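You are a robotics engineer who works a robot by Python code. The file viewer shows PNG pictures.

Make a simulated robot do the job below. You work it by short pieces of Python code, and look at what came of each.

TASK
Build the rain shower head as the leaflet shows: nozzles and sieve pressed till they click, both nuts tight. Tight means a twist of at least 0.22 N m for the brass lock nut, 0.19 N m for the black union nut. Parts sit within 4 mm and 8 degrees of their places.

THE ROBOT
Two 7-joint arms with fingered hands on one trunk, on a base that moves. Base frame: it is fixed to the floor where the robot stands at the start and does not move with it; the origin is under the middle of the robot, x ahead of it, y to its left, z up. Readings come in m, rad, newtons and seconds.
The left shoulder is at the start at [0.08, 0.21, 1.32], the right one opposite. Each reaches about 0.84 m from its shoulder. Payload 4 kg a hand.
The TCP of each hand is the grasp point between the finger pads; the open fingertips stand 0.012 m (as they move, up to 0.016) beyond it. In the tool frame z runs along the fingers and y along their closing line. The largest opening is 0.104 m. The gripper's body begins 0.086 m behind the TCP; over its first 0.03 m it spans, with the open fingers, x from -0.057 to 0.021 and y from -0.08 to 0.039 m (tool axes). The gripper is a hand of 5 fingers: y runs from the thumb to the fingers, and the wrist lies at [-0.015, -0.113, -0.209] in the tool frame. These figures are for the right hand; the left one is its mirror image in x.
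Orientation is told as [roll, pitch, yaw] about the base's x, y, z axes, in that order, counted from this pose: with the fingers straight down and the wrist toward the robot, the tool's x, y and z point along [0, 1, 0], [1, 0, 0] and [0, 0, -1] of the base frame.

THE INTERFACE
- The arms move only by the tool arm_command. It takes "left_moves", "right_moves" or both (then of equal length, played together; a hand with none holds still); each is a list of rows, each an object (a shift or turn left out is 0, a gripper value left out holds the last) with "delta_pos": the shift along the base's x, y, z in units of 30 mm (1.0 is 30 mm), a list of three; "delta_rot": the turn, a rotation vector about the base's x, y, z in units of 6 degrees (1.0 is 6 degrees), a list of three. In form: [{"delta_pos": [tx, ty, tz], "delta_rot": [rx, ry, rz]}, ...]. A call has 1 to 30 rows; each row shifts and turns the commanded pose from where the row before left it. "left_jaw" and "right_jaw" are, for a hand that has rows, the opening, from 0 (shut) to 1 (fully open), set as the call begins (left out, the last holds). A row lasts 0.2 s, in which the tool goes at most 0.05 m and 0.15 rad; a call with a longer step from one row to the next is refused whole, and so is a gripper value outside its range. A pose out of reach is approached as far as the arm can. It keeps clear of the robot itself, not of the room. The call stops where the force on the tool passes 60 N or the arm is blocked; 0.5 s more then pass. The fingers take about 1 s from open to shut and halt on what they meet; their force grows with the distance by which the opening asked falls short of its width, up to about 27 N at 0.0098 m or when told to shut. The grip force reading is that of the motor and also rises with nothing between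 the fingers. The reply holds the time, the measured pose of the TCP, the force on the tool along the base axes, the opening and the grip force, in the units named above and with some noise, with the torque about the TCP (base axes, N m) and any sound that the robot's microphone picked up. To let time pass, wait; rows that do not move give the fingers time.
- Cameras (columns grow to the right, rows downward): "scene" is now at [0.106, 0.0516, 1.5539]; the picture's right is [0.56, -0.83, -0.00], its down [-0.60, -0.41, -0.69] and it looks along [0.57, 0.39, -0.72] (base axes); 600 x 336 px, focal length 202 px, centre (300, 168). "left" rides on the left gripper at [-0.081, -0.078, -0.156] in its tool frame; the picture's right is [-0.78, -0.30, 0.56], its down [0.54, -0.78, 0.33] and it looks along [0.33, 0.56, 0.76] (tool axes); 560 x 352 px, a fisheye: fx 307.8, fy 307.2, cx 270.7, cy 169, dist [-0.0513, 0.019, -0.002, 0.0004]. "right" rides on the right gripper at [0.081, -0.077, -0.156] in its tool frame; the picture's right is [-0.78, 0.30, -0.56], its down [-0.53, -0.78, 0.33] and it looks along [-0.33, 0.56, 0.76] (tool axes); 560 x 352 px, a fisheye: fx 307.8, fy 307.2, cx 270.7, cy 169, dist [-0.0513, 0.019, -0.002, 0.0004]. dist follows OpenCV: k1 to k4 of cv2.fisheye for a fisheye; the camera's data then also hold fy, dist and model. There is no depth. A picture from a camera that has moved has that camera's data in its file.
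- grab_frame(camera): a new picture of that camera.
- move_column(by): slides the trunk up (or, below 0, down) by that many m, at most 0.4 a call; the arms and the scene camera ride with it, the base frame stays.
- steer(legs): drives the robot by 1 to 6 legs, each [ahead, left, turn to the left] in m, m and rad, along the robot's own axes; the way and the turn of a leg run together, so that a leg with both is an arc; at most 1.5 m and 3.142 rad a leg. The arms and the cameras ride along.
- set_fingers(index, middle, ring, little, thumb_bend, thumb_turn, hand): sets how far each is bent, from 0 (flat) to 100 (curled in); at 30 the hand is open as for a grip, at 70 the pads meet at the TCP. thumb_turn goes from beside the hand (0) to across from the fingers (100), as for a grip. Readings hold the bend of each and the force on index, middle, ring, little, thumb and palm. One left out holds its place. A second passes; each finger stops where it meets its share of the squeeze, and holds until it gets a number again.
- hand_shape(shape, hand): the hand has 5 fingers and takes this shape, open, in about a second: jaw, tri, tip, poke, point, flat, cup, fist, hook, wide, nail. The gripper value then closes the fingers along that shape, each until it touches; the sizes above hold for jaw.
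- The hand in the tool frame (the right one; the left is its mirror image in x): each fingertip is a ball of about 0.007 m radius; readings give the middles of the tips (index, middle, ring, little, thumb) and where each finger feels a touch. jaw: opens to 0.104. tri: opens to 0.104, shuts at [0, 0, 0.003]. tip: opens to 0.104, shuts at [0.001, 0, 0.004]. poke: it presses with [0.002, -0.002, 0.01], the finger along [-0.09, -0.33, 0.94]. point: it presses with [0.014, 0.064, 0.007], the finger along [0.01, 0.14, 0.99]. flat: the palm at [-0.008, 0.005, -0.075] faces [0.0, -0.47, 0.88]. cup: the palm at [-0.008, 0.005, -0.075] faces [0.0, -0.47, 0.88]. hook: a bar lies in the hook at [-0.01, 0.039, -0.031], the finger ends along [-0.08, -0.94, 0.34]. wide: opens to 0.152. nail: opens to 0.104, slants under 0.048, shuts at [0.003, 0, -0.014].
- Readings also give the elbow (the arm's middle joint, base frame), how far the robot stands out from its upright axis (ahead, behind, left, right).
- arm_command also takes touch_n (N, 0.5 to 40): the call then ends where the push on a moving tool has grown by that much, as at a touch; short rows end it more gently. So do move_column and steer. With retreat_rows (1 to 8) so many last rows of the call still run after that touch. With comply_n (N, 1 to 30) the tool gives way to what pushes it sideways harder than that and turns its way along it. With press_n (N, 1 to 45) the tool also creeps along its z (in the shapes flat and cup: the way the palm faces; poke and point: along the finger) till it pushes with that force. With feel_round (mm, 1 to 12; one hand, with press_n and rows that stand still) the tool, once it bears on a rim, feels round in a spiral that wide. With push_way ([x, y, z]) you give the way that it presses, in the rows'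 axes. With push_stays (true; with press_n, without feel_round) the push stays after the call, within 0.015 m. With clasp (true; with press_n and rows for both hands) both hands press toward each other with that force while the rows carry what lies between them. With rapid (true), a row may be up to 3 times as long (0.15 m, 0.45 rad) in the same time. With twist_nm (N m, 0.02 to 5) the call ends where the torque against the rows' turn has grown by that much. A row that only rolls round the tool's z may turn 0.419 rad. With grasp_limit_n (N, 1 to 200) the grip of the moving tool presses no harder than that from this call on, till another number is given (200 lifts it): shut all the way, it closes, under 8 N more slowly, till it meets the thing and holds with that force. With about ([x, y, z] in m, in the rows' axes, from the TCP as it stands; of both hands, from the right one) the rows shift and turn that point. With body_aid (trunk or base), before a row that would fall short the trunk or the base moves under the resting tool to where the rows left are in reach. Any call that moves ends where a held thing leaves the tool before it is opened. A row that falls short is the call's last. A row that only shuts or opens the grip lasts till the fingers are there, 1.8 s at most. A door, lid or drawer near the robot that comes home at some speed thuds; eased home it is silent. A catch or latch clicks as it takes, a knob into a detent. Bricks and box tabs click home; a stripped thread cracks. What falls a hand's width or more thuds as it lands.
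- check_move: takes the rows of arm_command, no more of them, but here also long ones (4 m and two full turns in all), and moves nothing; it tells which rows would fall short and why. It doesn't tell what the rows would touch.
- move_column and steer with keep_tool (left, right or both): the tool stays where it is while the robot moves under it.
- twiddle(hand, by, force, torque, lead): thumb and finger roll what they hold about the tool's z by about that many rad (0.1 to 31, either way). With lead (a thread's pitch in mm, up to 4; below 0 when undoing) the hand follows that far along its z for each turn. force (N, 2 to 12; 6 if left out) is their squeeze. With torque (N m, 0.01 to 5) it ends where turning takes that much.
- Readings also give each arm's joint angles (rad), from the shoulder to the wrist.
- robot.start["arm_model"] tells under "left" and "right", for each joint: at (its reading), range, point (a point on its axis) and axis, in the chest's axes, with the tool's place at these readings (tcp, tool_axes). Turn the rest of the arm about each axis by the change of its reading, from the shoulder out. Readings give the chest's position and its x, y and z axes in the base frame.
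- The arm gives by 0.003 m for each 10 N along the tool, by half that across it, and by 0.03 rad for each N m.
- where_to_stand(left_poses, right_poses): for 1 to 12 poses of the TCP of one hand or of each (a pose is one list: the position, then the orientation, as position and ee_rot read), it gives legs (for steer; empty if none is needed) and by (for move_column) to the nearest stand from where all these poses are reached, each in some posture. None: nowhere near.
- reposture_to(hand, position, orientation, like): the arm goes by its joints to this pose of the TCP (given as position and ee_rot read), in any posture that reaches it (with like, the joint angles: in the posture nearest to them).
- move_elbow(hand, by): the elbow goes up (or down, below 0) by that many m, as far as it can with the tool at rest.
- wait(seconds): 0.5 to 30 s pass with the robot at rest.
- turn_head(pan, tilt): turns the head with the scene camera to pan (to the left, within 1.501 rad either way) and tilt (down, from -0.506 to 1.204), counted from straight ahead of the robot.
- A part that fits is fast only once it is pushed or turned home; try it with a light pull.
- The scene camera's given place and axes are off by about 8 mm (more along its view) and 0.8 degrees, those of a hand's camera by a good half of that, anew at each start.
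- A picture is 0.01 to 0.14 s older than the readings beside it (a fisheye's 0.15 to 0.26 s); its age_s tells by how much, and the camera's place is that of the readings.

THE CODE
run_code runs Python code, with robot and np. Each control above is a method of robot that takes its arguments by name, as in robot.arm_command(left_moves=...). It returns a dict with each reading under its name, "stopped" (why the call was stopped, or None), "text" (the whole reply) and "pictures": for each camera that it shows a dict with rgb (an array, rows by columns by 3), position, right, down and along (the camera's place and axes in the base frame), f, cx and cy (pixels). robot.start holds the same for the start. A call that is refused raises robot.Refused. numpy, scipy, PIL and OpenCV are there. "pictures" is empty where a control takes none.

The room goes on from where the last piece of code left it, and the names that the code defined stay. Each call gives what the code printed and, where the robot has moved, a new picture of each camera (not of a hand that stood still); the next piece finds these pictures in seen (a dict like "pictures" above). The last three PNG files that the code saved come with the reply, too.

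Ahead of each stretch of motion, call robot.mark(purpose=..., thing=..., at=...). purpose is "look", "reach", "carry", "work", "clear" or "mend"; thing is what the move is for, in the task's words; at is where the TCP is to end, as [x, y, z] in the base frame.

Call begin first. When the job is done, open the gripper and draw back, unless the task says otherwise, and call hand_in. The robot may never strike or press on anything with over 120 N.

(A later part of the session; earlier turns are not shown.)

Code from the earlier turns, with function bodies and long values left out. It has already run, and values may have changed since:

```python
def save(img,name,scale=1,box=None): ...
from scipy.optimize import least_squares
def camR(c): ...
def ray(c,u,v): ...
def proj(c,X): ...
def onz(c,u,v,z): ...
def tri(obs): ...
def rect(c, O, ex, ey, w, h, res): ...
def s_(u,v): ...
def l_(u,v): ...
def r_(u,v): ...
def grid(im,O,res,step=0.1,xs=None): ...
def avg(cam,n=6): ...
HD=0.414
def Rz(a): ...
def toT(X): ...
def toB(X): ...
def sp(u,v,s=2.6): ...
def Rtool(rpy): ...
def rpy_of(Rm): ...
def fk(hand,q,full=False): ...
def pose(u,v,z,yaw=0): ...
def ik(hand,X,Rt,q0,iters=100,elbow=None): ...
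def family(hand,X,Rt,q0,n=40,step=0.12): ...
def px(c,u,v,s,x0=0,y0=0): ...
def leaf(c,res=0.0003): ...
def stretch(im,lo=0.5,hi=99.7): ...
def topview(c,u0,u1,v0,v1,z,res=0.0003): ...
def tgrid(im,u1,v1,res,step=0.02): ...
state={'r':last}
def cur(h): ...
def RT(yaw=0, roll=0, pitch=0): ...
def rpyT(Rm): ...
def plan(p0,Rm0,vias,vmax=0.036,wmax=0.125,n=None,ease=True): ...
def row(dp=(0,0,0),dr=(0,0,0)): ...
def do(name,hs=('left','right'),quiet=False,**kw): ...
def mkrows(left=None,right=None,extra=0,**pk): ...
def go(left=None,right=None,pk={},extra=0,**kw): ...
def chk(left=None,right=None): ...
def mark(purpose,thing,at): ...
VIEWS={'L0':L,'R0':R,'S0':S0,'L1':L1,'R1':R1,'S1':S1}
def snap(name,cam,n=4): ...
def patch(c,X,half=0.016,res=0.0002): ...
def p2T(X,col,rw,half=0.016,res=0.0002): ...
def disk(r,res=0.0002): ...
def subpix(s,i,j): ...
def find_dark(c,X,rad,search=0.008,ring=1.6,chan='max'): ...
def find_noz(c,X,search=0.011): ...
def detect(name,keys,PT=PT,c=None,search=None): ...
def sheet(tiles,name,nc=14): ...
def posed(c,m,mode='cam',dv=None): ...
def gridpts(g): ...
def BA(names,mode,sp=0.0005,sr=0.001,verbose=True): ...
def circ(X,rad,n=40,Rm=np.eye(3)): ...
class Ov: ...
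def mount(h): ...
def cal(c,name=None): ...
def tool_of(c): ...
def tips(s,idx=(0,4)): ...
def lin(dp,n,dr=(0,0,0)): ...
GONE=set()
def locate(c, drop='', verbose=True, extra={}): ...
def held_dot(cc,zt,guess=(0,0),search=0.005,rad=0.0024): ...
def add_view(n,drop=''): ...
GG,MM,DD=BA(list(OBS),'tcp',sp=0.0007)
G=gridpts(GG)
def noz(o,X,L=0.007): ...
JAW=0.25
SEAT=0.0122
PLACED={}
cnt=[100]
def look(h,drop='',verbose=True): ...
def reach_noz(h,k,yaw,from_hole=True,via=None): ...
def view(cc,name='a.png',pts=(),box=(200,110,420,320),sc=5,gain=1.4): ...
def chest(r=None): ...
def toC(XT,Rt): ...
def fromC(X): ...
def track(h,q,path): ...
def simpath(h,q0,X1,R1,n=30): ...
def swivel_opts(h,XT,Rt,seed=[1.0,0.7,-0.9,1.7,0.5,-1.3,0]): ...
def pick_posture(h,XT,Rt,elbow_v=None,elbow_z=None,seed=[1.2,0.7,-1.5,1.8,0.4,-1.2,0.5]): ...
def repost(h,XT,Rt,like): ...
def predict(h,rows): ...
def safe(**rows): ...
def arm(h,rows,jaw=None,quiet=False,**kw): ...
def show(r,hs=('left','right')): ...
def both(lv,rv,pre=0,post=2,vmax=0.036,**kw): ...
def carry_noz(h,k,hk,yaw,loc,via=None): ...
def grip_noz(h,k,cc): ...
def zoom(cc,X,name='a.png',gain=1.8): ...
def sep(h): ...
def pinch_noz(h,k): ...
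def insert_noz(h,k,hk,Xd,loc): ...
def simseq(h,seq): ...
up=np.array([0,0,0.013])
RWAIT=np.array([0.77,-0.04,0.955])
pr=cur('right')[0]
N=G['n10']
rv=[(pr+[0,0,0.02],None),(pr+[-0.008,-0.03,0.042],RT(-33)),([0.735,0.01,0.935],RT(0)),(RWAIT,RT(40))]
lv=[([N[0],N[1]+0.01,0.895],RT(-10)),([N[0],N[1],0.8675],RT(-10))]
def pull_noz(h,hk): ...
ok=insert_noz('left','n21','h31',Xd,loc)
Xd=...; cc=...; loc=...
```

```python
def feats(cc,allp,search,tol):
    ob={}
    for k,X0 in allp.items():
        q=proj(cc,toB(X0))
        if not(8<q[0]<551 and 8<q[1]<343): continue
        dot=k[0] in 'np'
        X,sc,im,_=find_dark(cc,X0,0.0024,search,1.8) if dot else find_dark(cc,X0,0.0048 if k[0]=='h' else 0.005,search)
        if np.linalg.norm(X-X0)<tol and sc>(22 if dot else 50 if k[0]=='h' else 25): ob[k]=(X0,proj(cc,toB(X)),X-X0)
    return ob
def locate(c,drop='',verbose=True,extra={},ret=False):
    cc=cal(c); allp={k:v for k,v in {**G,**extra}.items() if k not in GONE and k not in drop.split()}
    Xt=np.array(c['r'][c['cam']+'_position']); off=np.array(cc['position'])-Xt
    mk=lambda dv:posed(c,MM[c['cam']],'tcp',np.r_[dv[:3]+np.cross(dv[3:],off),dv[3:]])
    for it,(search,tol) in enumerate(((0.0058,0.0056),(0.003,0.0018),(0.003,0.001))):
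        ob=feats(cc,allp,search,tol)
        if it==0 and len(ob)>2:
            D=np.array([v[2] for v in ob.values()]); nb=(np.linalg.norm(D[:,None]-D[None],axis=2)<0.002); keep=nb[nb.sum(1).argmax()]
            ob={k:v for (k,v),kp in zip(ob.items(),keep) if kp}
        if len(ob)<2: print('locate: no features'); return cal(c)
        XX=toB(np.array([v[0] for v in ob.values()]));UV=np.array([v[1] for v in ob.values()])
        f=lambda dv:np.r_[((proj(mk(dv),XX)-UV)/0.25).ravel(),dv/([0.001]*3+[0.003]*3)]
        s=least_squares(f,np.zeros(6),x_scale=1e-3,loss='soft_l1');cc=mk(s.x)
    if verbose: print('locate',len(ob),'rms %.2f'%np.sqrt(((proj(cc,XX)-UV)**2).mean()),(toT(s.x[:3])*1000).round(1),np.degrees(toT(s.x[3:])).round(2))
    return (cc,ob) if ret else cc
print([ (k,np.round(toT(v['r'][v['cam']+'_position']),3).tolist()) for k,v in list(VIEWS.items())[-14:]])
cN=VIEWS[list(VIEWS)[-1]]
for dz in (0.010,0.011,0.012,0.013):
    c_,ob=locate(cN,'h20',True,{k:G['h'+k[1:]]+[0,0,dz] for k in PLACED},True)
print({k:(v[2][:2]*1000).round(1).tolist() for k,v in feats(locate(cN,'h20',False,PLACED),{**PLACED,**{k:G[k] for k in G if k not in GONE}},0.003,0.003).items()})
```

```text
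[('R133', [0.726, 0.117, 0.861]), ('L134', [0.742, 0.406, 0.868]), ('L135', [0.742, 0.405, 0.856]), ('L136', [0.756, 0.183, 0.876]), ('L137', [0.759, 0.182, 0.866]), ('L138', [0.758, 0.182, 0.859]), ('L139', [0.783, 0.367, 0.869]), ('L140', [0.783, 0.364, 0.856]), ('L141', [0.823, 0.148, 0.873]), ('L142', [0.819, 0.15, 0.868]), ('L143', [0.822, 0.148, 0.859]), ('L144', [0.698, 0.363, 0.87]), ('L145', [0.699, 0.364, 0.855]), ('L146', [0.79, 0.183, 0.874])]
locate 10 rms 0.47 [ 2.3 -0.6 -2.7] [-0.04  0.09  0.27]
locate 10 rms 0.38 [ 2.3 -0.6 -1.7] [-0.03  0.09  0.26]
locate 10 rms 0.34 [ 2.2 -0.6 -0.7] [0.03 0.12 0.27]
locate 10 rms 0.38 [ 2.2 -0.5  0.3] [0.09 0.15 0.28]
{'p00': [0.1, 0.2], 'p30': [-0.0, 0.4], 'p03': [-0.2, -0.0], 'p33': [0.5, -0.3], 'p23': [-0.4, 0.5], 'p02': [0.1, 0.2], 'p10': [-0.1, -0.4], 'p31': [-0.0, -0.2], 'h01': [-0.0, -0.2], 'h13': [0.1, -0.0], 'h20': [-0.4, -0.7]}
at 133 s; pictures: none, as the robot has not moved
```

```python
ok=insert_noz('left','n01','h20',Xd,loc); print(ok)
cc=look('left'); zoom(cc,G['h20']+[0,0,SEAT])
if ok:
    cc=reach_noz('left','n20',0)
    loc=grip_noz('left','n20',cc)
    cc,Xd,loc=carry_noz('left','n20','h01',43,loc,via=[([0.772,0.375,0.892],RT(4)),([0.722,0.22,0.894],RT(28)),([0.72,0.16,0.892],RT(38))]); zoom(cc,Xd,'b.png')
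```

```text
t=134.1  
  L [0.7899 0.1828 0.8672] [  0.4   0.1 -34.8] F [1.3 0.2 0.3] T [ 0.01 -0.03  0.01] w 0.013 g 4.8 elb [0.5  0.48 1.01] q [ 0.62  0.66 -1.34  1.6   0.53 -1.1   0.19]
locate 10 rms 0.37 [ 1.3 -0.4 -0.9] [0.05 0.07 0.12]
residual [-0.0003  0.0002 -0.    ]
t=135.7  ['heard: snap']
  L [0.7886 0.1819 0.8578] [  0.2  -0.7 -34.8] F [-0.8  0.7 14.9] T [-0.06  0.04  0.  ] w 0.0137 g 11.7 elb [0.5  0.48 1.01] q [ 0.63  0.64 -1.34  1.58  0.52 -1.07  0.18]
[[-0.0027, 0.0094, 0.0077], None, None, None, [-0.0024, -0.01, 0.0045]]
t=137.0  
  L [0.7891 0.1823 0.8597] [  0.3   0.  -34.8] F [ 1.  -3.  -0.7] T [-0.01  0.    0.  ] w 0.0101 g 9.1 elb [0.5  0.47 1.01] q [ 0.63  0.64 -1.34  1.59  0.52 -1.09  0.18]
pull 0.008789473684210526 [1.58, -1.3, -0.86] rose 0.0019000000000000128
True
locate 11 rms 0.42 [ 1.6  0.1 -1.1] [0.04 0.06 0.03]
t=141.1  
  L [0.7828 0.4076 0.8654] [-0.1  0.1  0.1] F [ 0.6  0.2 -0.3] T [-0.   -0.01  0.01] w 0.0256 g 0.1 elb [0.39 0.49 0.98] q [ 1.26  0.48 -1.35  1.75  0.36 -1.19  0.2 ]
locate 5 rms 0.25 [ 0.1 -0.1 -0.2] [-0.17 -0.16 -0.  ]
tool [0.7829 0.4076 0.8652] to nozzle [-0.0002 -0.0007 -0.0119]
t=143.3  
  L [0.7828 0.405  0.8561] [-0.1  0.1  0.1] F [0.4 0.2 1. ] T [ 0.01 -0.01 -0.02] w 0.011 g 11.6 elb [0.39 0.48 0.98] q [ 1.27  0.46 -1.36  1.73  0.34 -1.17  0.2 ]
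[[0.0002, 0.0072, 0.0046], None, None, None, [0.0004, -0.0089, 0.0039]]
locate 3 rms 0.21 [0.8 0.8 0.6] [-0.17 -0.06 -0.1 ]
in hand [ 0.0012 -0.002   0.0033] 33.6198317301916 0.026629494925739766
t=146.9  
  L [0.7281 0.1516 0.8778] [ 0.2 -0.  42.9] F [0.3 0.3 0.3] T [ 0.01  0.02 -0.04] w 0.0099 g 12.4 elb [0.53 0.35 1.  ] q [-0.1   0.6  -1.01  1.51 -0.15 -1.98  1.69]
[[0.0003, 0.0062, 0.005], None, None, None, [0.0013, -0.0095, 0.0038]]
locate 10 rms 0.31 [ 0.8  1.4 -0.5] [0.16 0.14 0.1 ]
in hand [ 0.0016 -0.0025  0.0033] 24.05504577950642 to hole [ 0.0002 -0.0032 -0.0294]
at 147 s; pictures: scene, left, a.png, b.png
```

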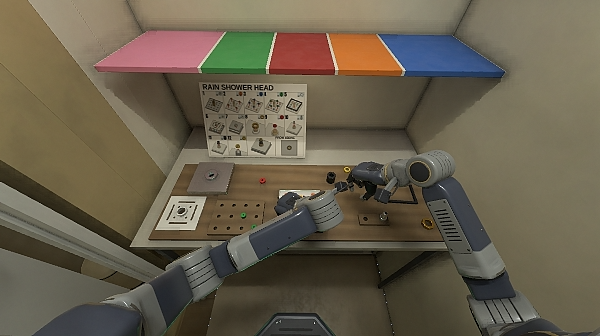

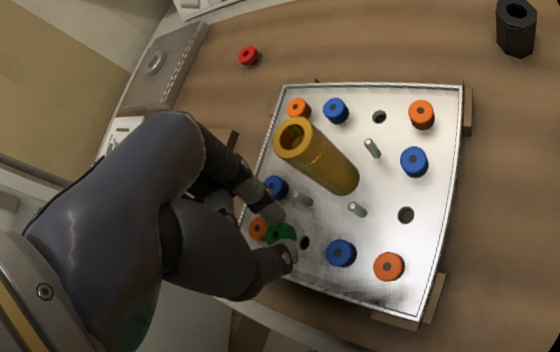

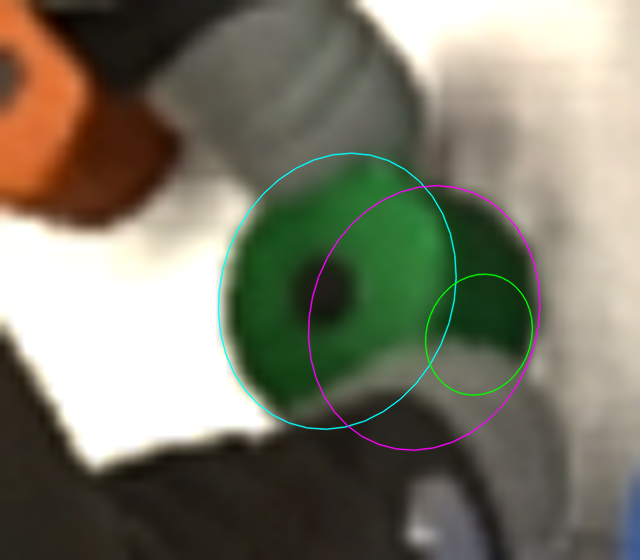

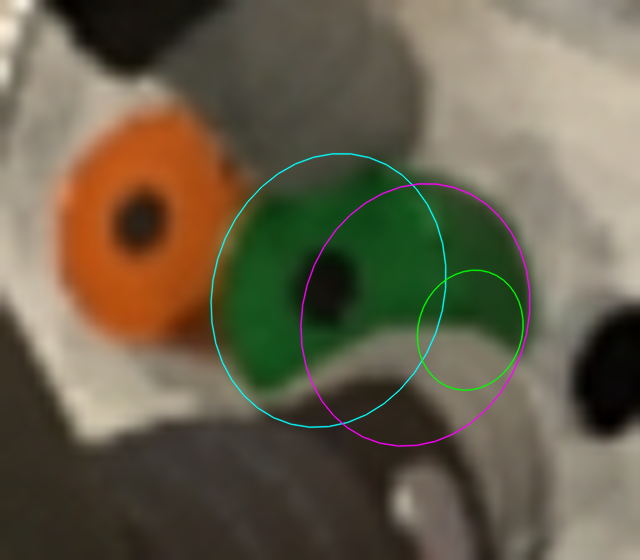

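```python
ok=insert_noz('left','n20','h01',Xd,loc); print(ok)
cc=look('left'); zoom(cc,G['h01']+[0,0,SEAT])
simseq('right',[([0.74,0.16,0.95],RT(35)),(G['n03'],RT(25)),(G['h13']+up,RT(-30)),(G['n12'],RT(35)),(G['h32']+up,RT(55)),([0.88,-0.16,0.86],RT(0))])
simseq('left',[([0.72,0.2,0.895],RT(30)),([0.76,0.49,0.93],RT(-15))])
```

```text
t=148.0  
  L [0.7284 0.1481 0.8679] [ 0.2 -0.  42.9] F [-0.2 -0.1  1.4] T [0.04 0.04 0.  ] w 0.0102 g 12.4 elb [0.52 0.35 1.  ] q [-0.12  0.59 -1.01  1.48 -0.15 -1.95  1.71]
locate 9 rms 0.29 [-0.   1.1 -0.3] [0.1  0.1  0.11]
residual [ 0.0007  0.0006 -0.    ]
t=149.4  ['heard: snap']
  L [0.7282 0.15   0.858 ] [-0.1 -0.3 42.9] F [-3.1  1.1 15.5] T [ 0.   -0.04  0.04] w 0.0108 g 11.8 elb [0.52 0.35 0.99] q [-0.11  0.58 -1.02  1.45 -0.16 -1.92  1.72]
[[-0.002, 0.008, 0.0073], None, None, None, [0.0013, -0.0105, 0.0029]]
t=150.3  
  L [0.7282 0.1497 0.8599] [ 0.3  0.1 42.9] F [-1.1 -0.8 -1.7] T [-0.01 -0.01 -0.01] w 0.0094 g 11.4 elb [0.52 0.35 0.99] q [-0.11  0.58 -1.01  1.46 -0.16 -1.93  1.71]
pull 0.009105263157894738 [-0.98, -1.14, -0.33] rose 0.0019000000000000128
True
locate 9 rms 0.28 [ 0.6 -0.  -0.3] [0.03 0.04 0.13]
[0.74 0.16 0.95] 35 margin 0.60 [ 0.38  0.73 -1.2   1.81  0.47 -1.41  0.43] [ 0.54 -0.16  1.02]
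[0.7   0.28  0.853] 25 margin 0.60 [-0.09  0.66 -1.23  1.47  0.11 -1.3   0.94] [ 0.55 -0.07  1.01]
[0.759 0.086 0.858] -30 margin 0.31 [ 0.19  0.49 -1.1   1.58 -0.2  -1.7   1.37] [ 0.5  -0.11  0.98]
[0.742 0.322 0.853] 35 margin 0.32 [-0.21  0.81 -1.17  1.23  0.31 -1.1   0.74] [ 0.58 -0.04  1.04]
[0.822 0.119 0.858] 55 margin 0.91 [ 0.48  0.81 -1.26  1.31  0.95 -0.99 -0.32] [ 0.55 -0.18  1.04]
[ 0.88 -0.16  0.86] 0 margin 0.97 [ 0.9   0.75 -1.12  1.31  0.55 -1.03  0.19] [ 0.48 -0.23  1.02]
[0.72  0.2   0.895] 30 margin 0.08 [ 0.23  0.46 -1.15  1.78 -0.22 -1.86  1.35] [0.49 0.4  0.98]
[0.76 0.49 0.93] -15 margin 0.18 [ 1.34  0.62 -1.06  1.73  0.81 -1.38 -0.34] [0.39 0.52 1.  ]
at 150 s; pictures: scene, left, a.png
```

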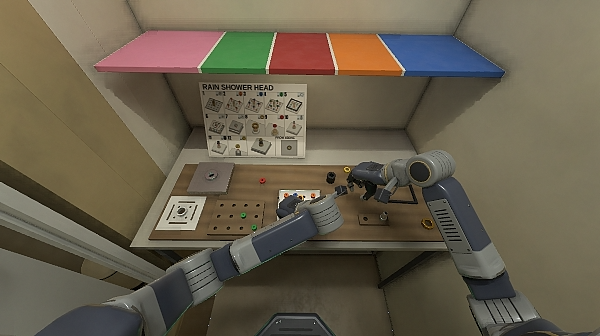

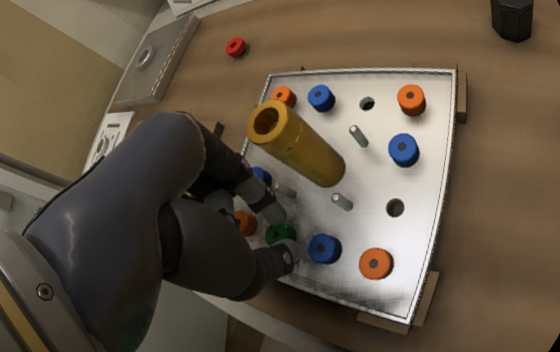

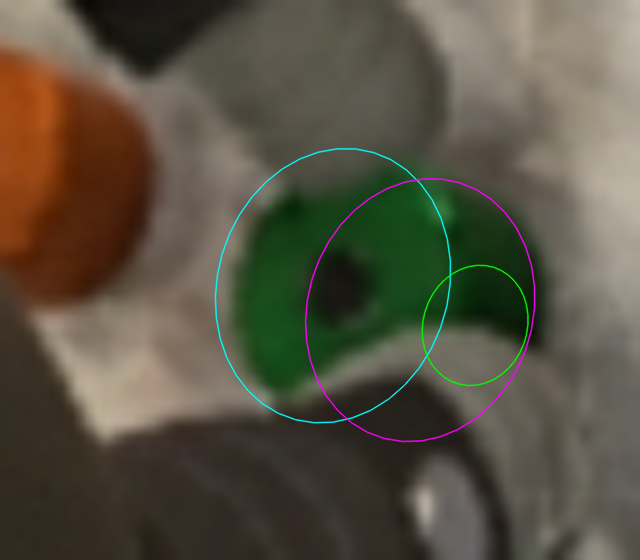

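```python
import inspect
def both2(lv,rv,lagL=0,lagR=0,post=2,vmax=0.036,**kw):
    a=[row()]*lagL+plan(*cur('left'),lv,vmax=vmax); b=[row()]*lagR+plan(*cur('right'),rv,vmax=vmax); N=max(len(a),len(b))+post
    rows=dict(left_moves=a+[row()]*(N-len(a)),right_moves=b+[row()]*(N-len(b)))
    safe(**rows); return do('arm_command',**rows,**kw)
TRAYH={'t'+k[1:]:G[k]-[0,0,0.011] for k in G if k[0]=='n'}
def look(h,drop='',verbose=True):
    cnt[0]+=1; c=snap('%s%d'%(h[0].upper(),cnt[0]),h,3); ex=dict(PLACED); ex.update({k:v for k,v in TRAYH.items() if 'n'+k[1:] in GONE and 'n'+k[1:] not in drop and tray_ok[0]})
    return locate(c,drop,verbose,extra=ex)
tray_ok=[True]
LWAIT=np.array([0.757,0.51,0.93])
mark('clear','green nozzle',LWAIT)
r=arm('left',[row()],jaw=JAW,quiet=True)
pl=cur('left')[0]; pr=cur('right')[0]; N=G['n03']
mark('reach','green nozzle',N+[0,0,0.0022])
lv=[(pl+[0,0,0.018],None),(pl+[-0.008,0.035,0.036],RT(33)),([0.735,0.33,0.915],RT(8)),(LWAIT,RT(-12))]
rv=[([0.745,0.06,0.955],RT(36)),([0.712,0.19,0.945],RT(30)),([N[0],N[1]-0.012,0.90],RT(25)),([N[0],N[1],0.8675],RT(25))]
r=both2(lv,rv,lagR=4)
cc=look('right');print(N-tool_of(cc)[0]); view(cc,pts=[N])
LW=look('left')
```

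```text
t=156.4  
  L [0.7579 0.5105 0.9308] [ -0.5   0.  -11.6] F [-0.3  0.3 -0.5] T [-0.03 -0.01 -0.02] w 0.0279 g 0.0 elb [0.38 0.52 1.  ] q [ 1.38  0.63 -1.05  1.73  0.82 -1.38 -0.32]
  R [0.7014 0.28   0.8673] [-0.  -0.1 25.4] F [ 0.1 -0.1 -1.4] T [-0.01  0.01 -0.02] w 0.0263 g 0.0 elb [ 0.55 -0.07  1.01] q [-0.07  0.67 -1.24  1.52  0.13 -1.33  0.93]
locate 11 rms 0.16 [-0.7 -0.2  0.4] [-0.19 -0.1  -0.01]
[-0.0004 -0.     -0.0143]
locate 11 rms 0.26 [0.1 2.7 0. ] [-0.3   0.09 -0.17]
at 156 s; pictures: scene, right, left, a.png
```

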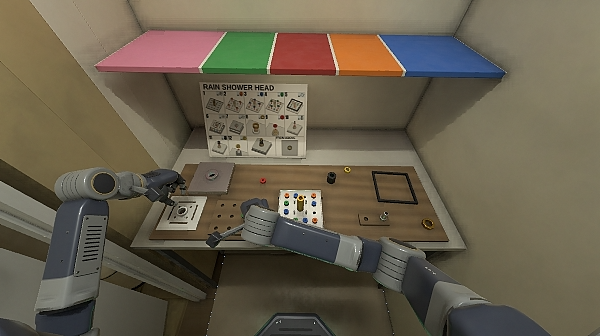

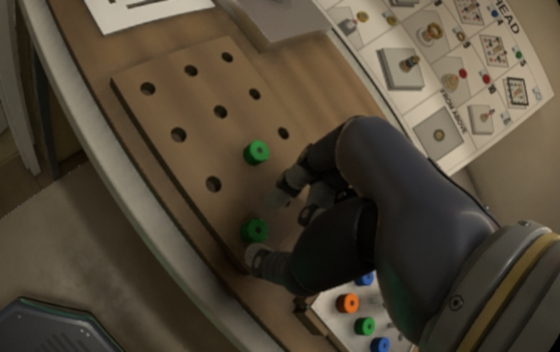

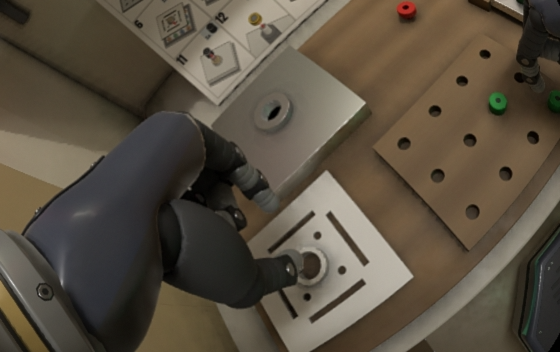

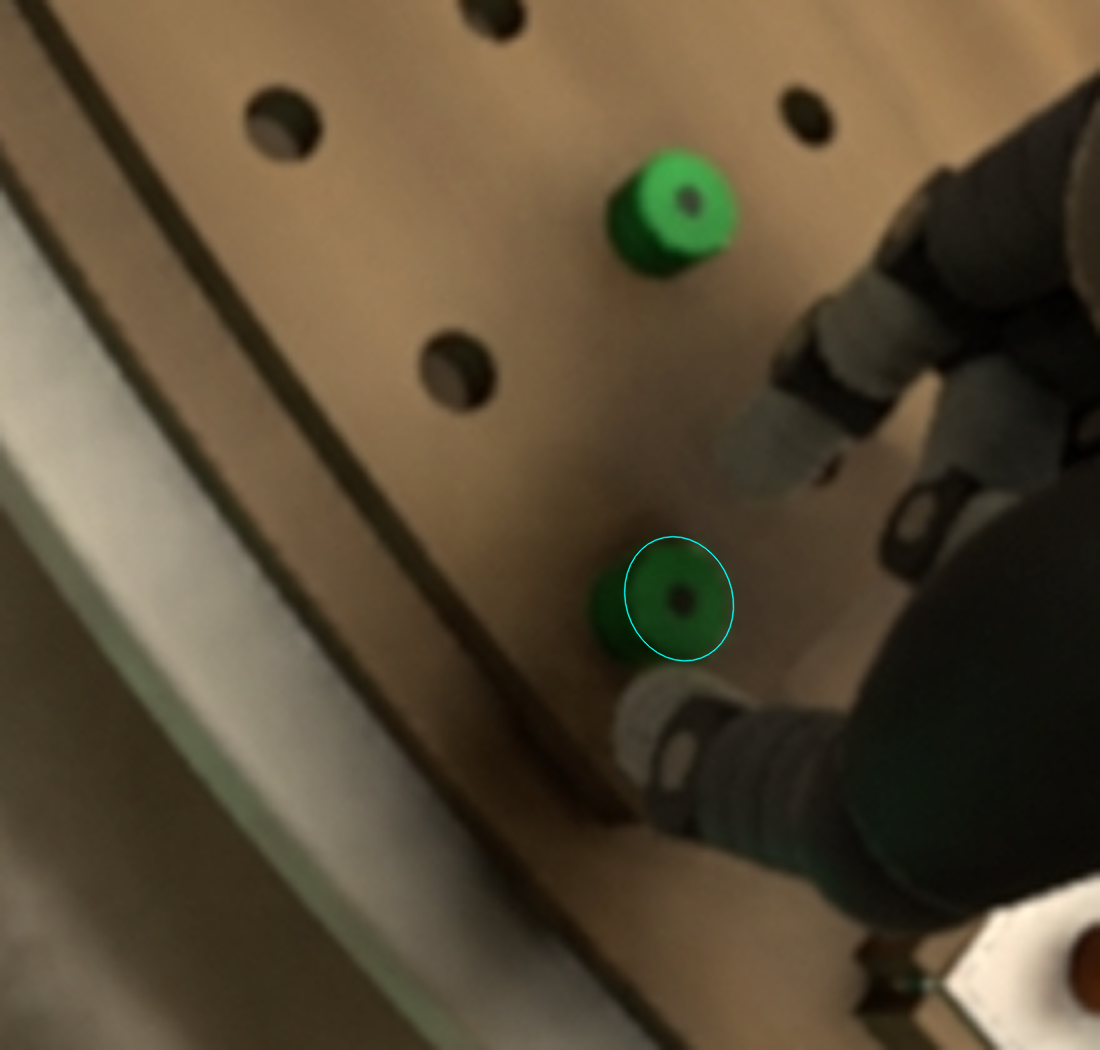

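```python
loc=grip_noz('right','n03',cc)
cc,Xd,loc=carry_noz('right','n03','h13',-32,loc,via=[([0.698,0.25,0.894],RT(18)),([0.694,0.135,0.90],RT(-10)),([0.728,0.08,0.897],RT(-29))]); zoom(cc,Xd,'b.png')
if sep('right')>0.023 and np.linalg.norm((G['h13']-Xd)[:2])<0.004:
    ok=insert_noz('right','n03','h13',Xd,loc); print(ok)
    cc=look('right'); zoom(cc,G['h13']+[0,0,SEAT])
```

```text
t=158.4  
  R [0.7008 0.2801 0.8554] [ 0.  -0.2 25.4] F [ 0.8 -0.   1. ] T [ 0.01 -0.03  0.01] w 0.012 g 11.7 elb [ 0.54 -0.07  1.01] q [-0.07  0.65 -1.25  1.5   0.11 -1.3   0.93]
[[0.001, 0.0091, 0.0047], None, None, None, [0.0008, -0.0077, 0.0031]]
locate 11 rms 0.15 [-0.5  0.3  1.8] [-0.14 -0.1   0.  ]
in hand [-0.0007  0.001   0.0039] 13.83245893163077 0.02675425199851418
t=161.3  
  R [0.76   0.087  0.8755] [  0.1   0.1 -32.3] F [-0.2  1.1 -0.5] T [-0.03  0.01  0.01] w 0.0113 g 11.9 elb [ 0.5  -0.11  0.99] q [ 0.18  0.53 -1.09  1.61 -0.18 -1.78  1.4 ]
[[0.001, 0.011, 0.0041], None, None, None, [-0.0002, -0.0065, 0.0021]]
locate 11 rms 0.32 [-0.3 -1.   0. ] [0.06 0.09 0.06]
in hand [-0.001   0.0037  0.0039] 19.843551830688895 to hole [-0.0033  0.0026 -0.027 ]
at 161 s; pictures: scene, right, b.png
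```

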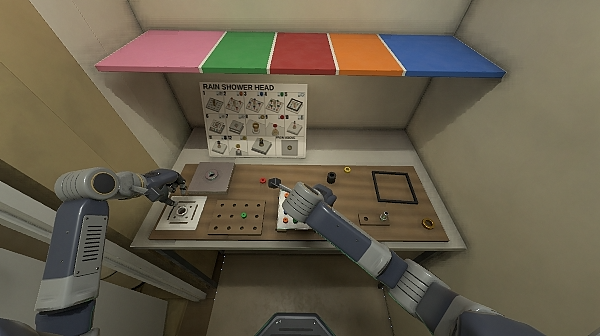

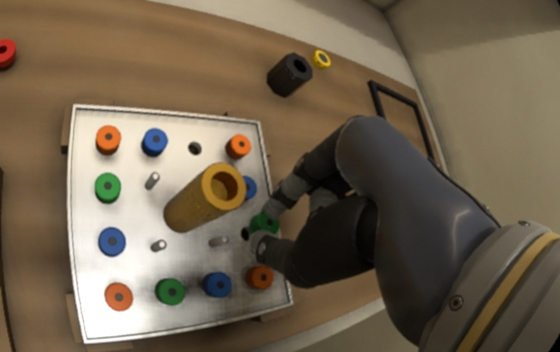

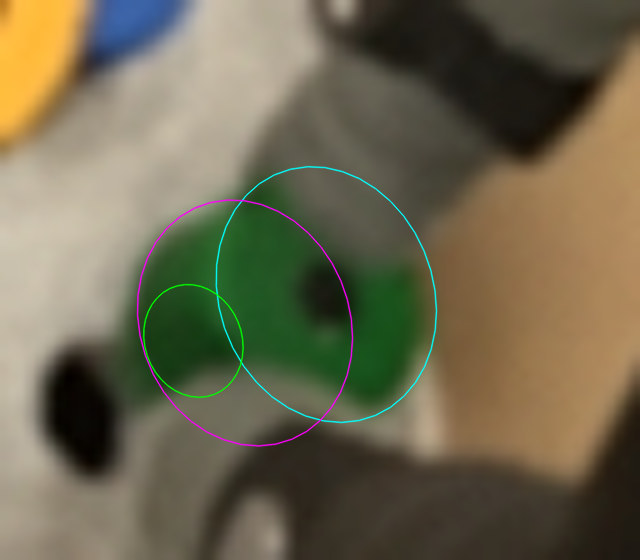

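```python
X,Rt=tool_of(cc); loc=np.array([-0.0005,0.002,0.0032]); Xd=X+Rt@loc; print(G['h13']-Xd)
ok=insert_noz('right','n03','h13',Xd,loc); print(ok)
cc=look('right'); zoom(cc,G['h13']+[0,0,SEAT])
```

```text
[-0.0022  0.0012 -0.0277]
t=162.4  
  R [0.7575 0.0872 0.8684] [  0.1   0.1 -32.3] F [-0.4  0.8  0. ] T [ 0.04  0.01 -0.01] w 0.0113 g 12.5 elb [ 0.5  -0.11  0.99] q [ 0.18  0.52 -1.1   1.61 -0.19 -1.76  1.4 ]
locate 10 rms 0.32 [0.4 0.4 1. ] [0.1  0.12 0.05]
residual [-0.0003 -0.0004 -0.    ]
t=163.7  ['heard: snap']
  R [0.7575 0.0869 0.8578] [  0.5  -0.5 -32.4] F [-3.4 -0.9 16.6] T [0.02 0.04 0.  ] w 0.0101 g 11.7 elb [ 0.5  -0.11  0.98] q [ 0.19  0.5  -1.1   1.58 -0.21 -1.72  1.42]
[[0.002, 0.0106, 0.0071], None, None, None, [0.0013, -0.0092, 0.0046]]
t=164.6  
  R [0.7577 0.0861 0.8581] [  0.1   0.1 -32.2] F [ 0.2 -1.3 -2.2] T [ 0.01  0.01 -0.01] w 0.011 g 11.8 elb [ 0.5  -0.11  0.98] q [ 0.18  0.5  -1.1   1.59 -0.2  -1.74  1.41]
pull 0.009684210526315792 [1.32, -1.07, -1.97] rose 0.00029999999999996696
True
locate 10 rms 0.36 [0.1 1.  0.4] [ 0.11  0.13 -0.07]
at 165 s; pictures: scene, right, a.png
```

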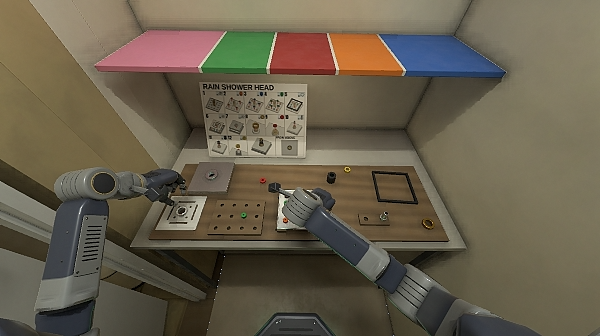

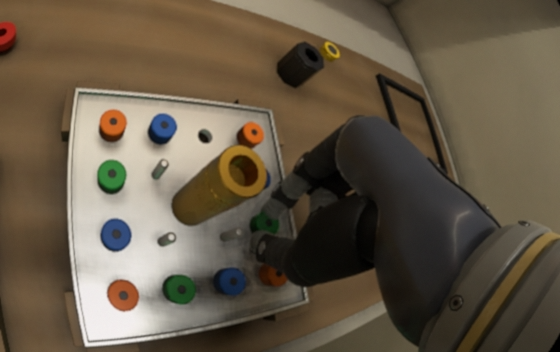

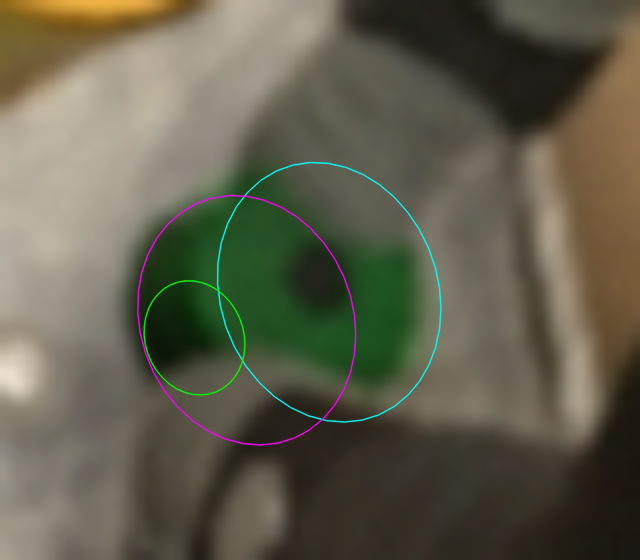

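```python
cc=reach_noz('right','n12',35,via=[([0.752,0.083,0.925],RT(-22)),([0.732,0.16,0.95],RT(5)),([0.738,0.27,0.92],RT(28))])
loc=grip_noz('right','n12',cc)
cc,Xd,loc=carry_noz('right','n12','h32',55,loc,via=[([0.775,0.275,0.928],RT(40)),([0.832,0.175,0.955],RT(50)),([0.826,0.121,0.938],RT(55))]); zoom(cc,Xd,'b.png')
o=Ov(cc,(60,60,330,345),4,1.0)
for k,X in PLACED.items(): o.line(circ(X,0.0085));o.dot(X)
o.save('a.png')
```

```text
t=168.9  
  R [0.7424 0.3247 0.8679] [ 0.1 -0.1 35.2] F [-0.2 -0.9 -0.1] T [ 0.02  0.01 -0.01] w 0.026 g 0.1 elb [ 0.57 -0.04  1.03] q [-0.21  0.8  -1.11  1.28  0.3  -1.16  0.7 ]
locate 10 rms 0.30 [-2.   0.4  1.1] [-0.16 -0.31 -0.  ]
tool [0.7405 0.3251 0.869 ] to nozzle [ 0.0013 -0.0028 -0.0156]
t=171.2  
  R [0.743  0.3221 0.8561] [ 0.1  0.  35.1] F [-0.4 -0.  -0.5] T [ 0.01  0.06 -0.01] w 0.0144 g 12.3 elb [ 0.57 -0.04  1.03] q [-0.21  0.78 -1.12  1.25  0.28 -1.12  0.7 ]
[[0.0011, 0.0085, 0.0055], None, None, None, [0.0004, -0.0085, 0.0028]]
locate 9 rms 0.31 [-1.7 -0.2  0.2] [-0.19 -0.22  0.02]
in hand [-0.0004 -0.0002  0.003 ] 15.99255256822972 0.02639753776396579
t=174.3  
  R [0.822  0.1179 0.8746] [ 0.2  0.1 54.8] F [0.6 0.4 0.4] T [-0.02  0.01  0.  ] w 0.0129 g 12.1 elb [ 0.54 -0.16  1.02] q [ 0.44  0.73 -1.08  1.37  0.86 -1.12 -0.37]
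[[0.0013, 0.0089, 0.0041], None, None, None, [0.0006, -0.0079, 0.0034]]
locate 14 rms 0.39 [-1.  -0.5 -0.2] [0.07 0.09 0.13]
in hand [-0.0004  0.0001  0.003 ] 29.188445063749572 to hole [ 0.0012  0.0013 -0.0268]
at 174 s; pictures: scene, right, b.png, a.png
```

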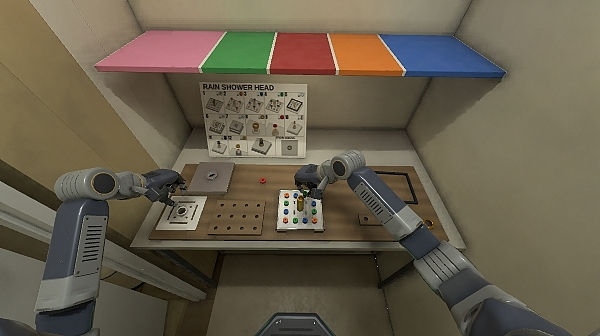

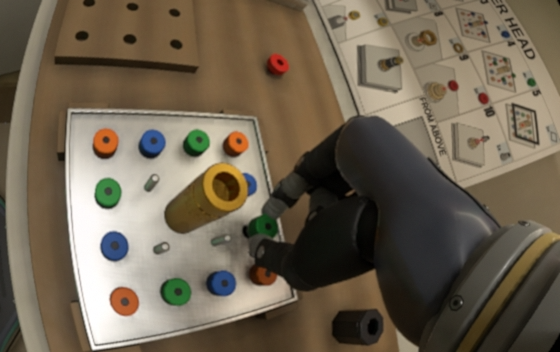

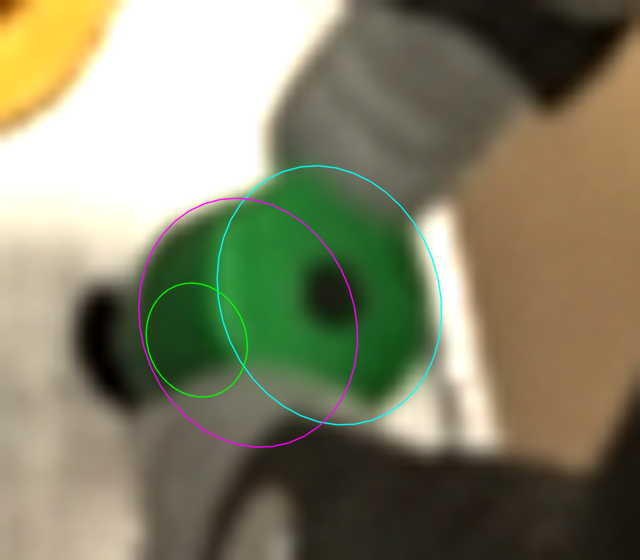

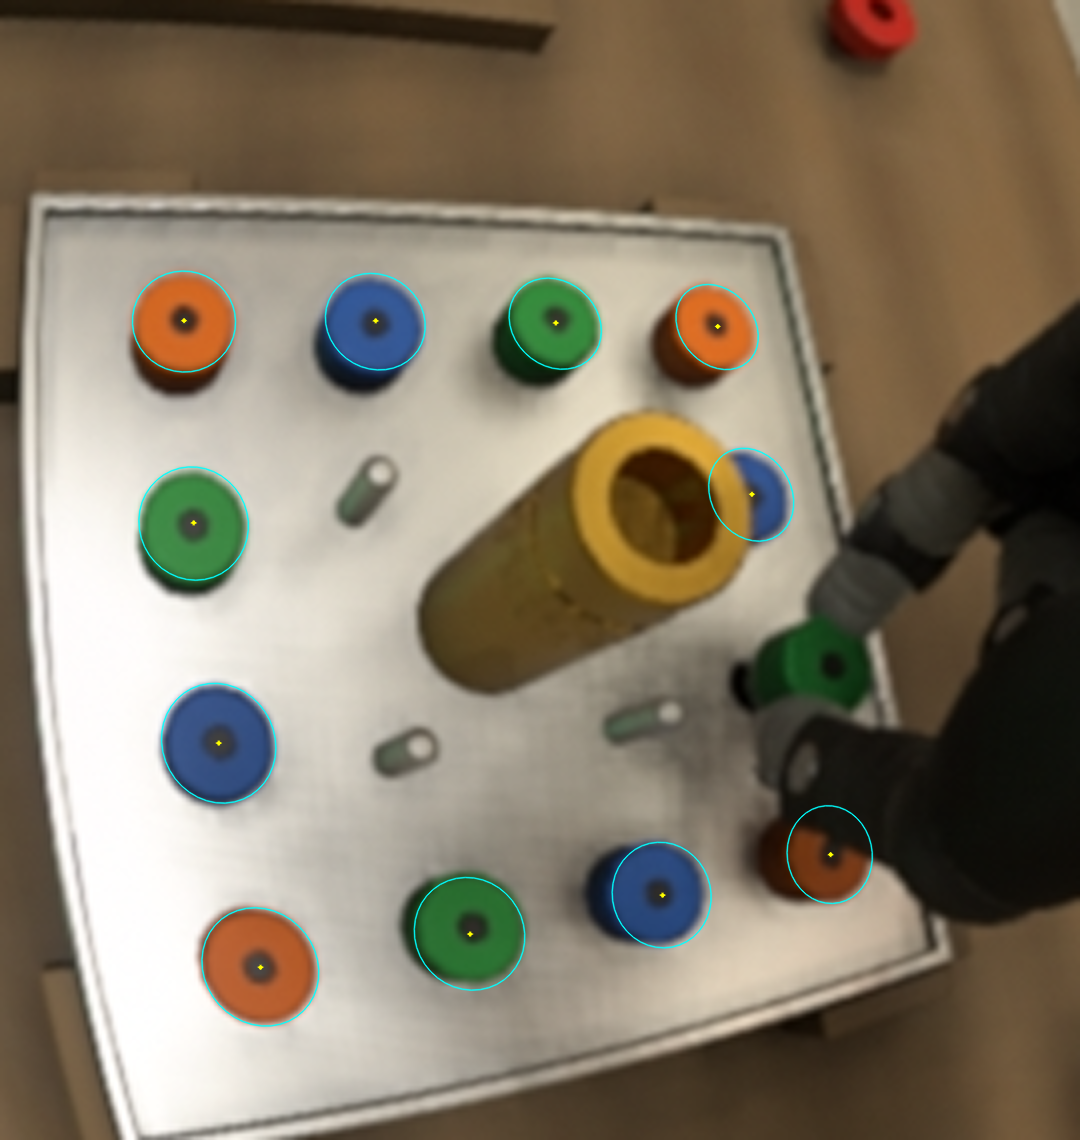

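```python
PV=cc
ok=insert_noz('right','n12','h32',Xd,loc); print(ok)
cc=look('right'); zoom(cc,G['h32']+[0,0,SEAT])
print([(k,np.round(toT(v['r'][v['cam']+'_position']),3).tolist(),round(np.degrees(v['r'][v['cam']+'_ee_rot'][2]-HD))) for k,v in VIEWS.items() if v['cam']!='scene'])
```

```text
t=175.5  
  R [0.823  0.1202 0.8663] [ 0.1  0.1 54.8] F [-0.2 -1.3  0.7] T [-0.02  0.01 -0.01] w 0.0126 g 12.2 elb [ 0.54 -0.17  1.02] q [ 0.44  0.74 -1.1   1.35  0.87 -1.09 -0.37]
locate 12 rms 0.40 [-0.5 -1.2  1.1] [0.1  0.12 0.09]
residual [-0.0004 -0.0002 -0.    ]
t=176.8  ['heard: snap']
  R [0.8227 0.1196 0.858 ] [-0.2 -0.6 54.9] F [-0.4 -0.8 14.1] T [-0.    0.04  0.01] w 0.0137 g 12.0 elb [ 0.53 -0.17  1.02] q [ 0.44  0.72 -1.1   1.32  0.86 -1.06 -0.39]
[[0.0026, 0.0099, 0.0066], None, None, None, [0.0013, -0.0097, 0.0032]]
t=177.9  
  R [0.8227 0.1195 0.8583] [ 0.1  0.1 54.7] F [-0.4 -0.9  2. ] T [-0.   -0.01 -0.04] w 0.0136 g 12.0 elb [ 0.53 -0.17  1.02] q [ 0.44  0.72 -1.1   1.33  0.86 -1.07 -0.38]
pull 0.008368421052631579 [1.43, 0.6, 2.1] rose 0.00029999999999996696
True
locate 13 rms 0.49 [-0.1 -0.7  0.6] [-0.02  0.07  0.1 ]
[('L0', [0.519, 0.219, 1.145], -24), ('R0', [0.545, -0.144, 1.12], -24), ('L1', [0.673, 0.552, 1.144], 0), ('R1', [0.842, 0.23, 1.12], 0), ('L2', [0.671, 0.552, 1.075], 0), ('R2', [0.842, 0.231, 1.051], 0), ('L3', [0.7, 0.403, 0.92], 0), ('R3', [0.762, -0.041, 0.979], 50), ('R4', [0.762, -0.041, 0.979], 50), ('L4', [0.699, 0.407, 0.866], 0), ('L5', [0.701, 0.406, 0.856], 0), ('L6', [0.728, 0.18, 0.889], 0), ('R6', [0.762, -0.042, 0.979], 50), ('L7', [0.727, 0.184, 0.872], 0), ('L8', [0.728, 0.182, 0.865], 0), ('R8', [0.762, -0.042, 0.979], 50), ('L9', [0.728, 0.181, 0.858], 0), ('R9', [0.76, -0.042, 0.98], 50), ('L10', [0.728, 0.181, 0.858], 0), ('L11',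 [0.727, 0.182, 0.858], 0), ('R11', [0.762, -0.042, 0.979], 50), ('L12', [0.728, 0.182, 0.858], 0), ('L101', [0.739, 0.344, 0.884], 0), ('R13', [0.762, -0.041, 0.979], 50), ('L102', [0.743, 0.364, 0.866], 0), ('L103', [0.741, 0.364, 0.856], 0), ('L104', [0.821, 0.182, 0.875], 0), ('L105', [0.823, 0.179, 0.861], 0), ('R106', [0.761, -0.041, 0.979], 50), ('L107', [0.822, 0.18, 0.858], 0), ('R108', [0.744, 0.28, 0.869], 30), ('L109', [0.759, 0.49, 0.93], -15), ('R110', [0.743, 0.28, 0.855], 30), ('L111', [0.759, 0.49, 0.93], -15), ('R112', [0.743, 0.281, 0.855], 30), ('R113', [0.724, 0.083, 0.873], 0), ('R114', [0.727, 0.087, 0.867], 0), ('R115', [0.727, 0.085, 0.859], 0), ('R116', [0.783, 0.324, 0.868], 30), ('R117', [0.787, 0.322, 0.855], 30), ('R118', [0.787, 0.322, 0.855], 30), ('L119', [0.759, 0.49, 0.93], -15), ('R120', [0.823, 0.085, 0.874], 10), ('R121', [0.823, 0.085, 0.867], 10), ('R122', [0.824, 0.086, 0.858], 10), ('R123', [0.824, 0.085, 0.86], 10), ('R124', [0.784, 0.282, 0.868], 30), ('R125', [0.785, 0.279, 0.855], 30), ('R126', [0.79, 0.084, 0.876], 35), ('R127', [0.79, 0.085, 0.867], 35), ('R128', [0.791, 0.086, 0.86], 35), ('R129', [0.7, 0.323, 0.867], 10), ('R130', [0.701, 0.321, 0.855], 10), ('R131', [0.724, 0.115, 0.876], -43), ('R132', [0.726, 0.117, 0.864], -43), ('R133', [0.726, 0.117, 0.861], -43), ('L134', [0.742, 0.406, 0.868], -10), ('L135', [0.742, 0.405, 0.856], -10), ('L136', [0.756, 0.183, 0.876], 32), ('L137', [0.759, 0.182, 0.866], 32), ('L138', [0.758, 0.182, 0.859], 32), ('L139', [0.783, 0.367, 0.869], -19), ('L140', [0.783, 0.364, 0.856], -20), ('L141', [0.823, 0.148, 0.873], -55), ('L142', [0.819, 0.15, 0.868], -55), ('L143', [0.822, 0.148, 0.859], -55), ('L144', [0.698, 0.363, 0.87], -35), ('L145', [0.699, 0.364, 0.855], -35), ('L146',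 [0.79, 0.183, 0.874], -35), ('L147', [0.79, 0.183, 0.867], -35), ('L148', [0.789, 0.182, 0.86], -35), ('L149', [0.783, 0.408, 0.865], 0), ('L150', [0.783, 0.405, 0.856], 0), ('L151', [0.728, 0.152, 0.878], 43), ('L152', [0.728, 0.148, 0.868], 43), ('L153', [0.728, 0.15, 0.86], 43), ('R154', [0.701, 0.28, 0.867], 25), ('L155', [0.758, 0.51, 0.931], -12), ('R156', [0.701, 0.28, 0.855], 25), ('R157', [0.76, 0.087, 0.875], -32), ('R158', [0.757, 0.087, 0.868], -32), ('R159', [0.758, 0.086, 0.858], -32), ('R160', [0.742, 0.325, 0.868], 35), ('R161', [0.743, 0.322, 0.856], 35), ('R162', [0.822, 0.118, 0.875], 55), ('R163', [0.823, 0.12, 0.866], 55), ('R164', [0.823, 0.119, 0.858], 55)]
at 178 s; pictures: scene, right, a.png
```

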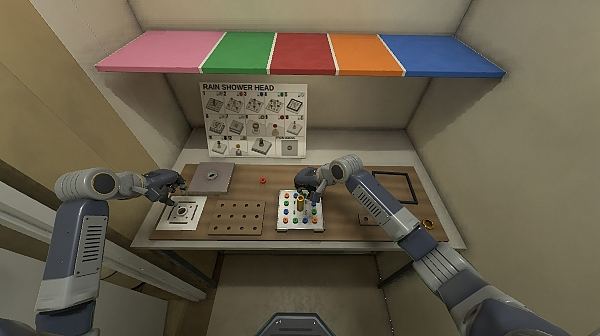

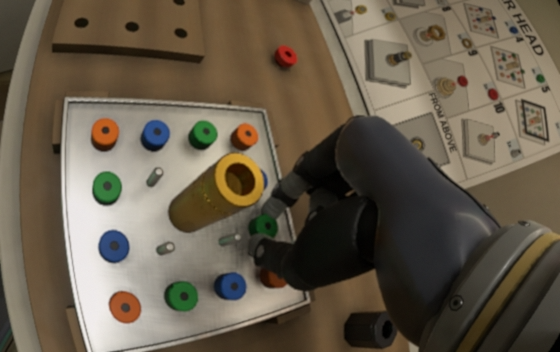

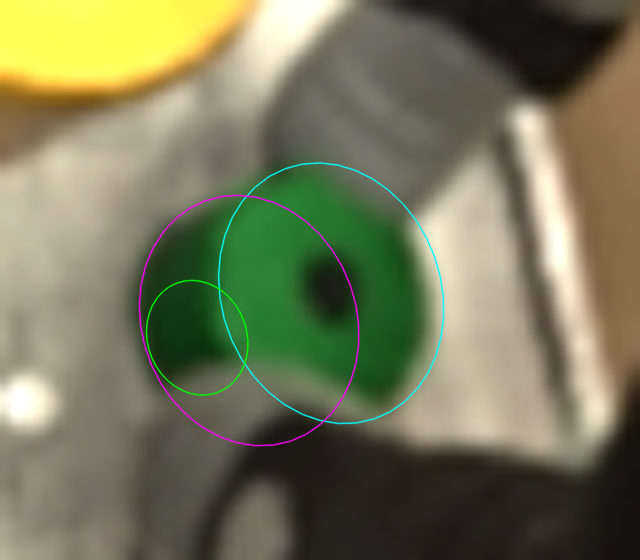

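```python
ALLP={'p'+k[1:]:G[k]+[0,0,SEAT] for k in G if k[0]=='h'}
def relocate(name):
    global GONE
    g=GONE; GONE=set()
    c=locate(VIEWS[name],'',True,extra={**ALLP}); GONE=g; return c
CV={n:relocate(n) for n in ('L6','L104','R113','R120','R131','R157','R162','L141','L136','R13')}
C0=np.array([GG[0],GG[1],0]); PY=GG[3]; print(C0,np.degrees(PY))
def sq(c,half,z,yaw=PY,n=12):
    P_=[np.array([a,b,0])*half for a,b in ((1,1),(1,-1),(-1,-1),(-1,1),(1,1))]
    L_=np.vstack([np.linspace(P_[i],P_[i+1],n) for i in range(4)])
    return L_@Rz(yaw).T+np.r_[c[:2],z]
def platefig(c,name,box,sc=4,zt=0.9135):
    o=Ov(c,box,sc,0.9)
    o.line(circ(C0+[0,0,zt],0.012));o.line(circ(C0+[0,0,zt],0.0075));o.line(circ(C0+[0,0,0.8466],0.012),(255,0,255));o.line(circ(C0+[0,0,zt-0.009],0.0075),(0,255,0))
    o.line(sq(C0,0.075,0.8505),(255,0,0));o.line(sq(C0,0.072,0.8466),(0,0,255))
    for a in(1,-1):
        for b in(1,-1):
            X=C0+Rz(PY)@[a*.02,b*.02,0]; o.line(circ(X+[0,0,0.8466],0.0025),(255,0,255));o.line(circ(X+[0,0,0.8666],0.0025))
    o.save(name)
platefig(CV['R157'],'a.png',(55,90,305,350),5)
platefig(CV['L6'],'b.png',(220,30,490,310),4.5)
```

```text
locate 15 rms 0.14 [-0.2 -0.1 -1. ] [ 0.04  0.08 -0.11]
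locate 13 rms 0.37 [ 0.8  1.1 -0.1] [0.19 0.08 0.06]
locate 12 rms 0.27 [ 1.4 -0.   1.2] [-0.05  0.09  0.07]
locate 11 rms 0.38 [ 0.9 -0.7  0.6] [-0.01 -0.02  0.04]
locate 11 rms 0.28 [ 2.  -0.5  1.6] [0.24 0.39 0.01]
locate 11 rms 0.32 [-0.3 -1.   0. ] [0.06 0.09 0.06]
locate 10 rms 0.45 [-1.  -0.4 -0.3] [-0.07  0.11  0.13]
locate 10 rms 0.36 [ 1.3 -1.4 -0.6] [0.1  0.04 0.02]
locate 12 rms 0.37 [ 2.3  0.5 -1.1] [0.18 0.23 0.19]
locate 10 rms 0.11 [ 0.3 -0.8  0.5] [-0.03 -0.03  0.1 ]
[0.7742 0.1339 0.    ] 0.7658808871094132
at 178 s; pictures: a.png, b.png
```

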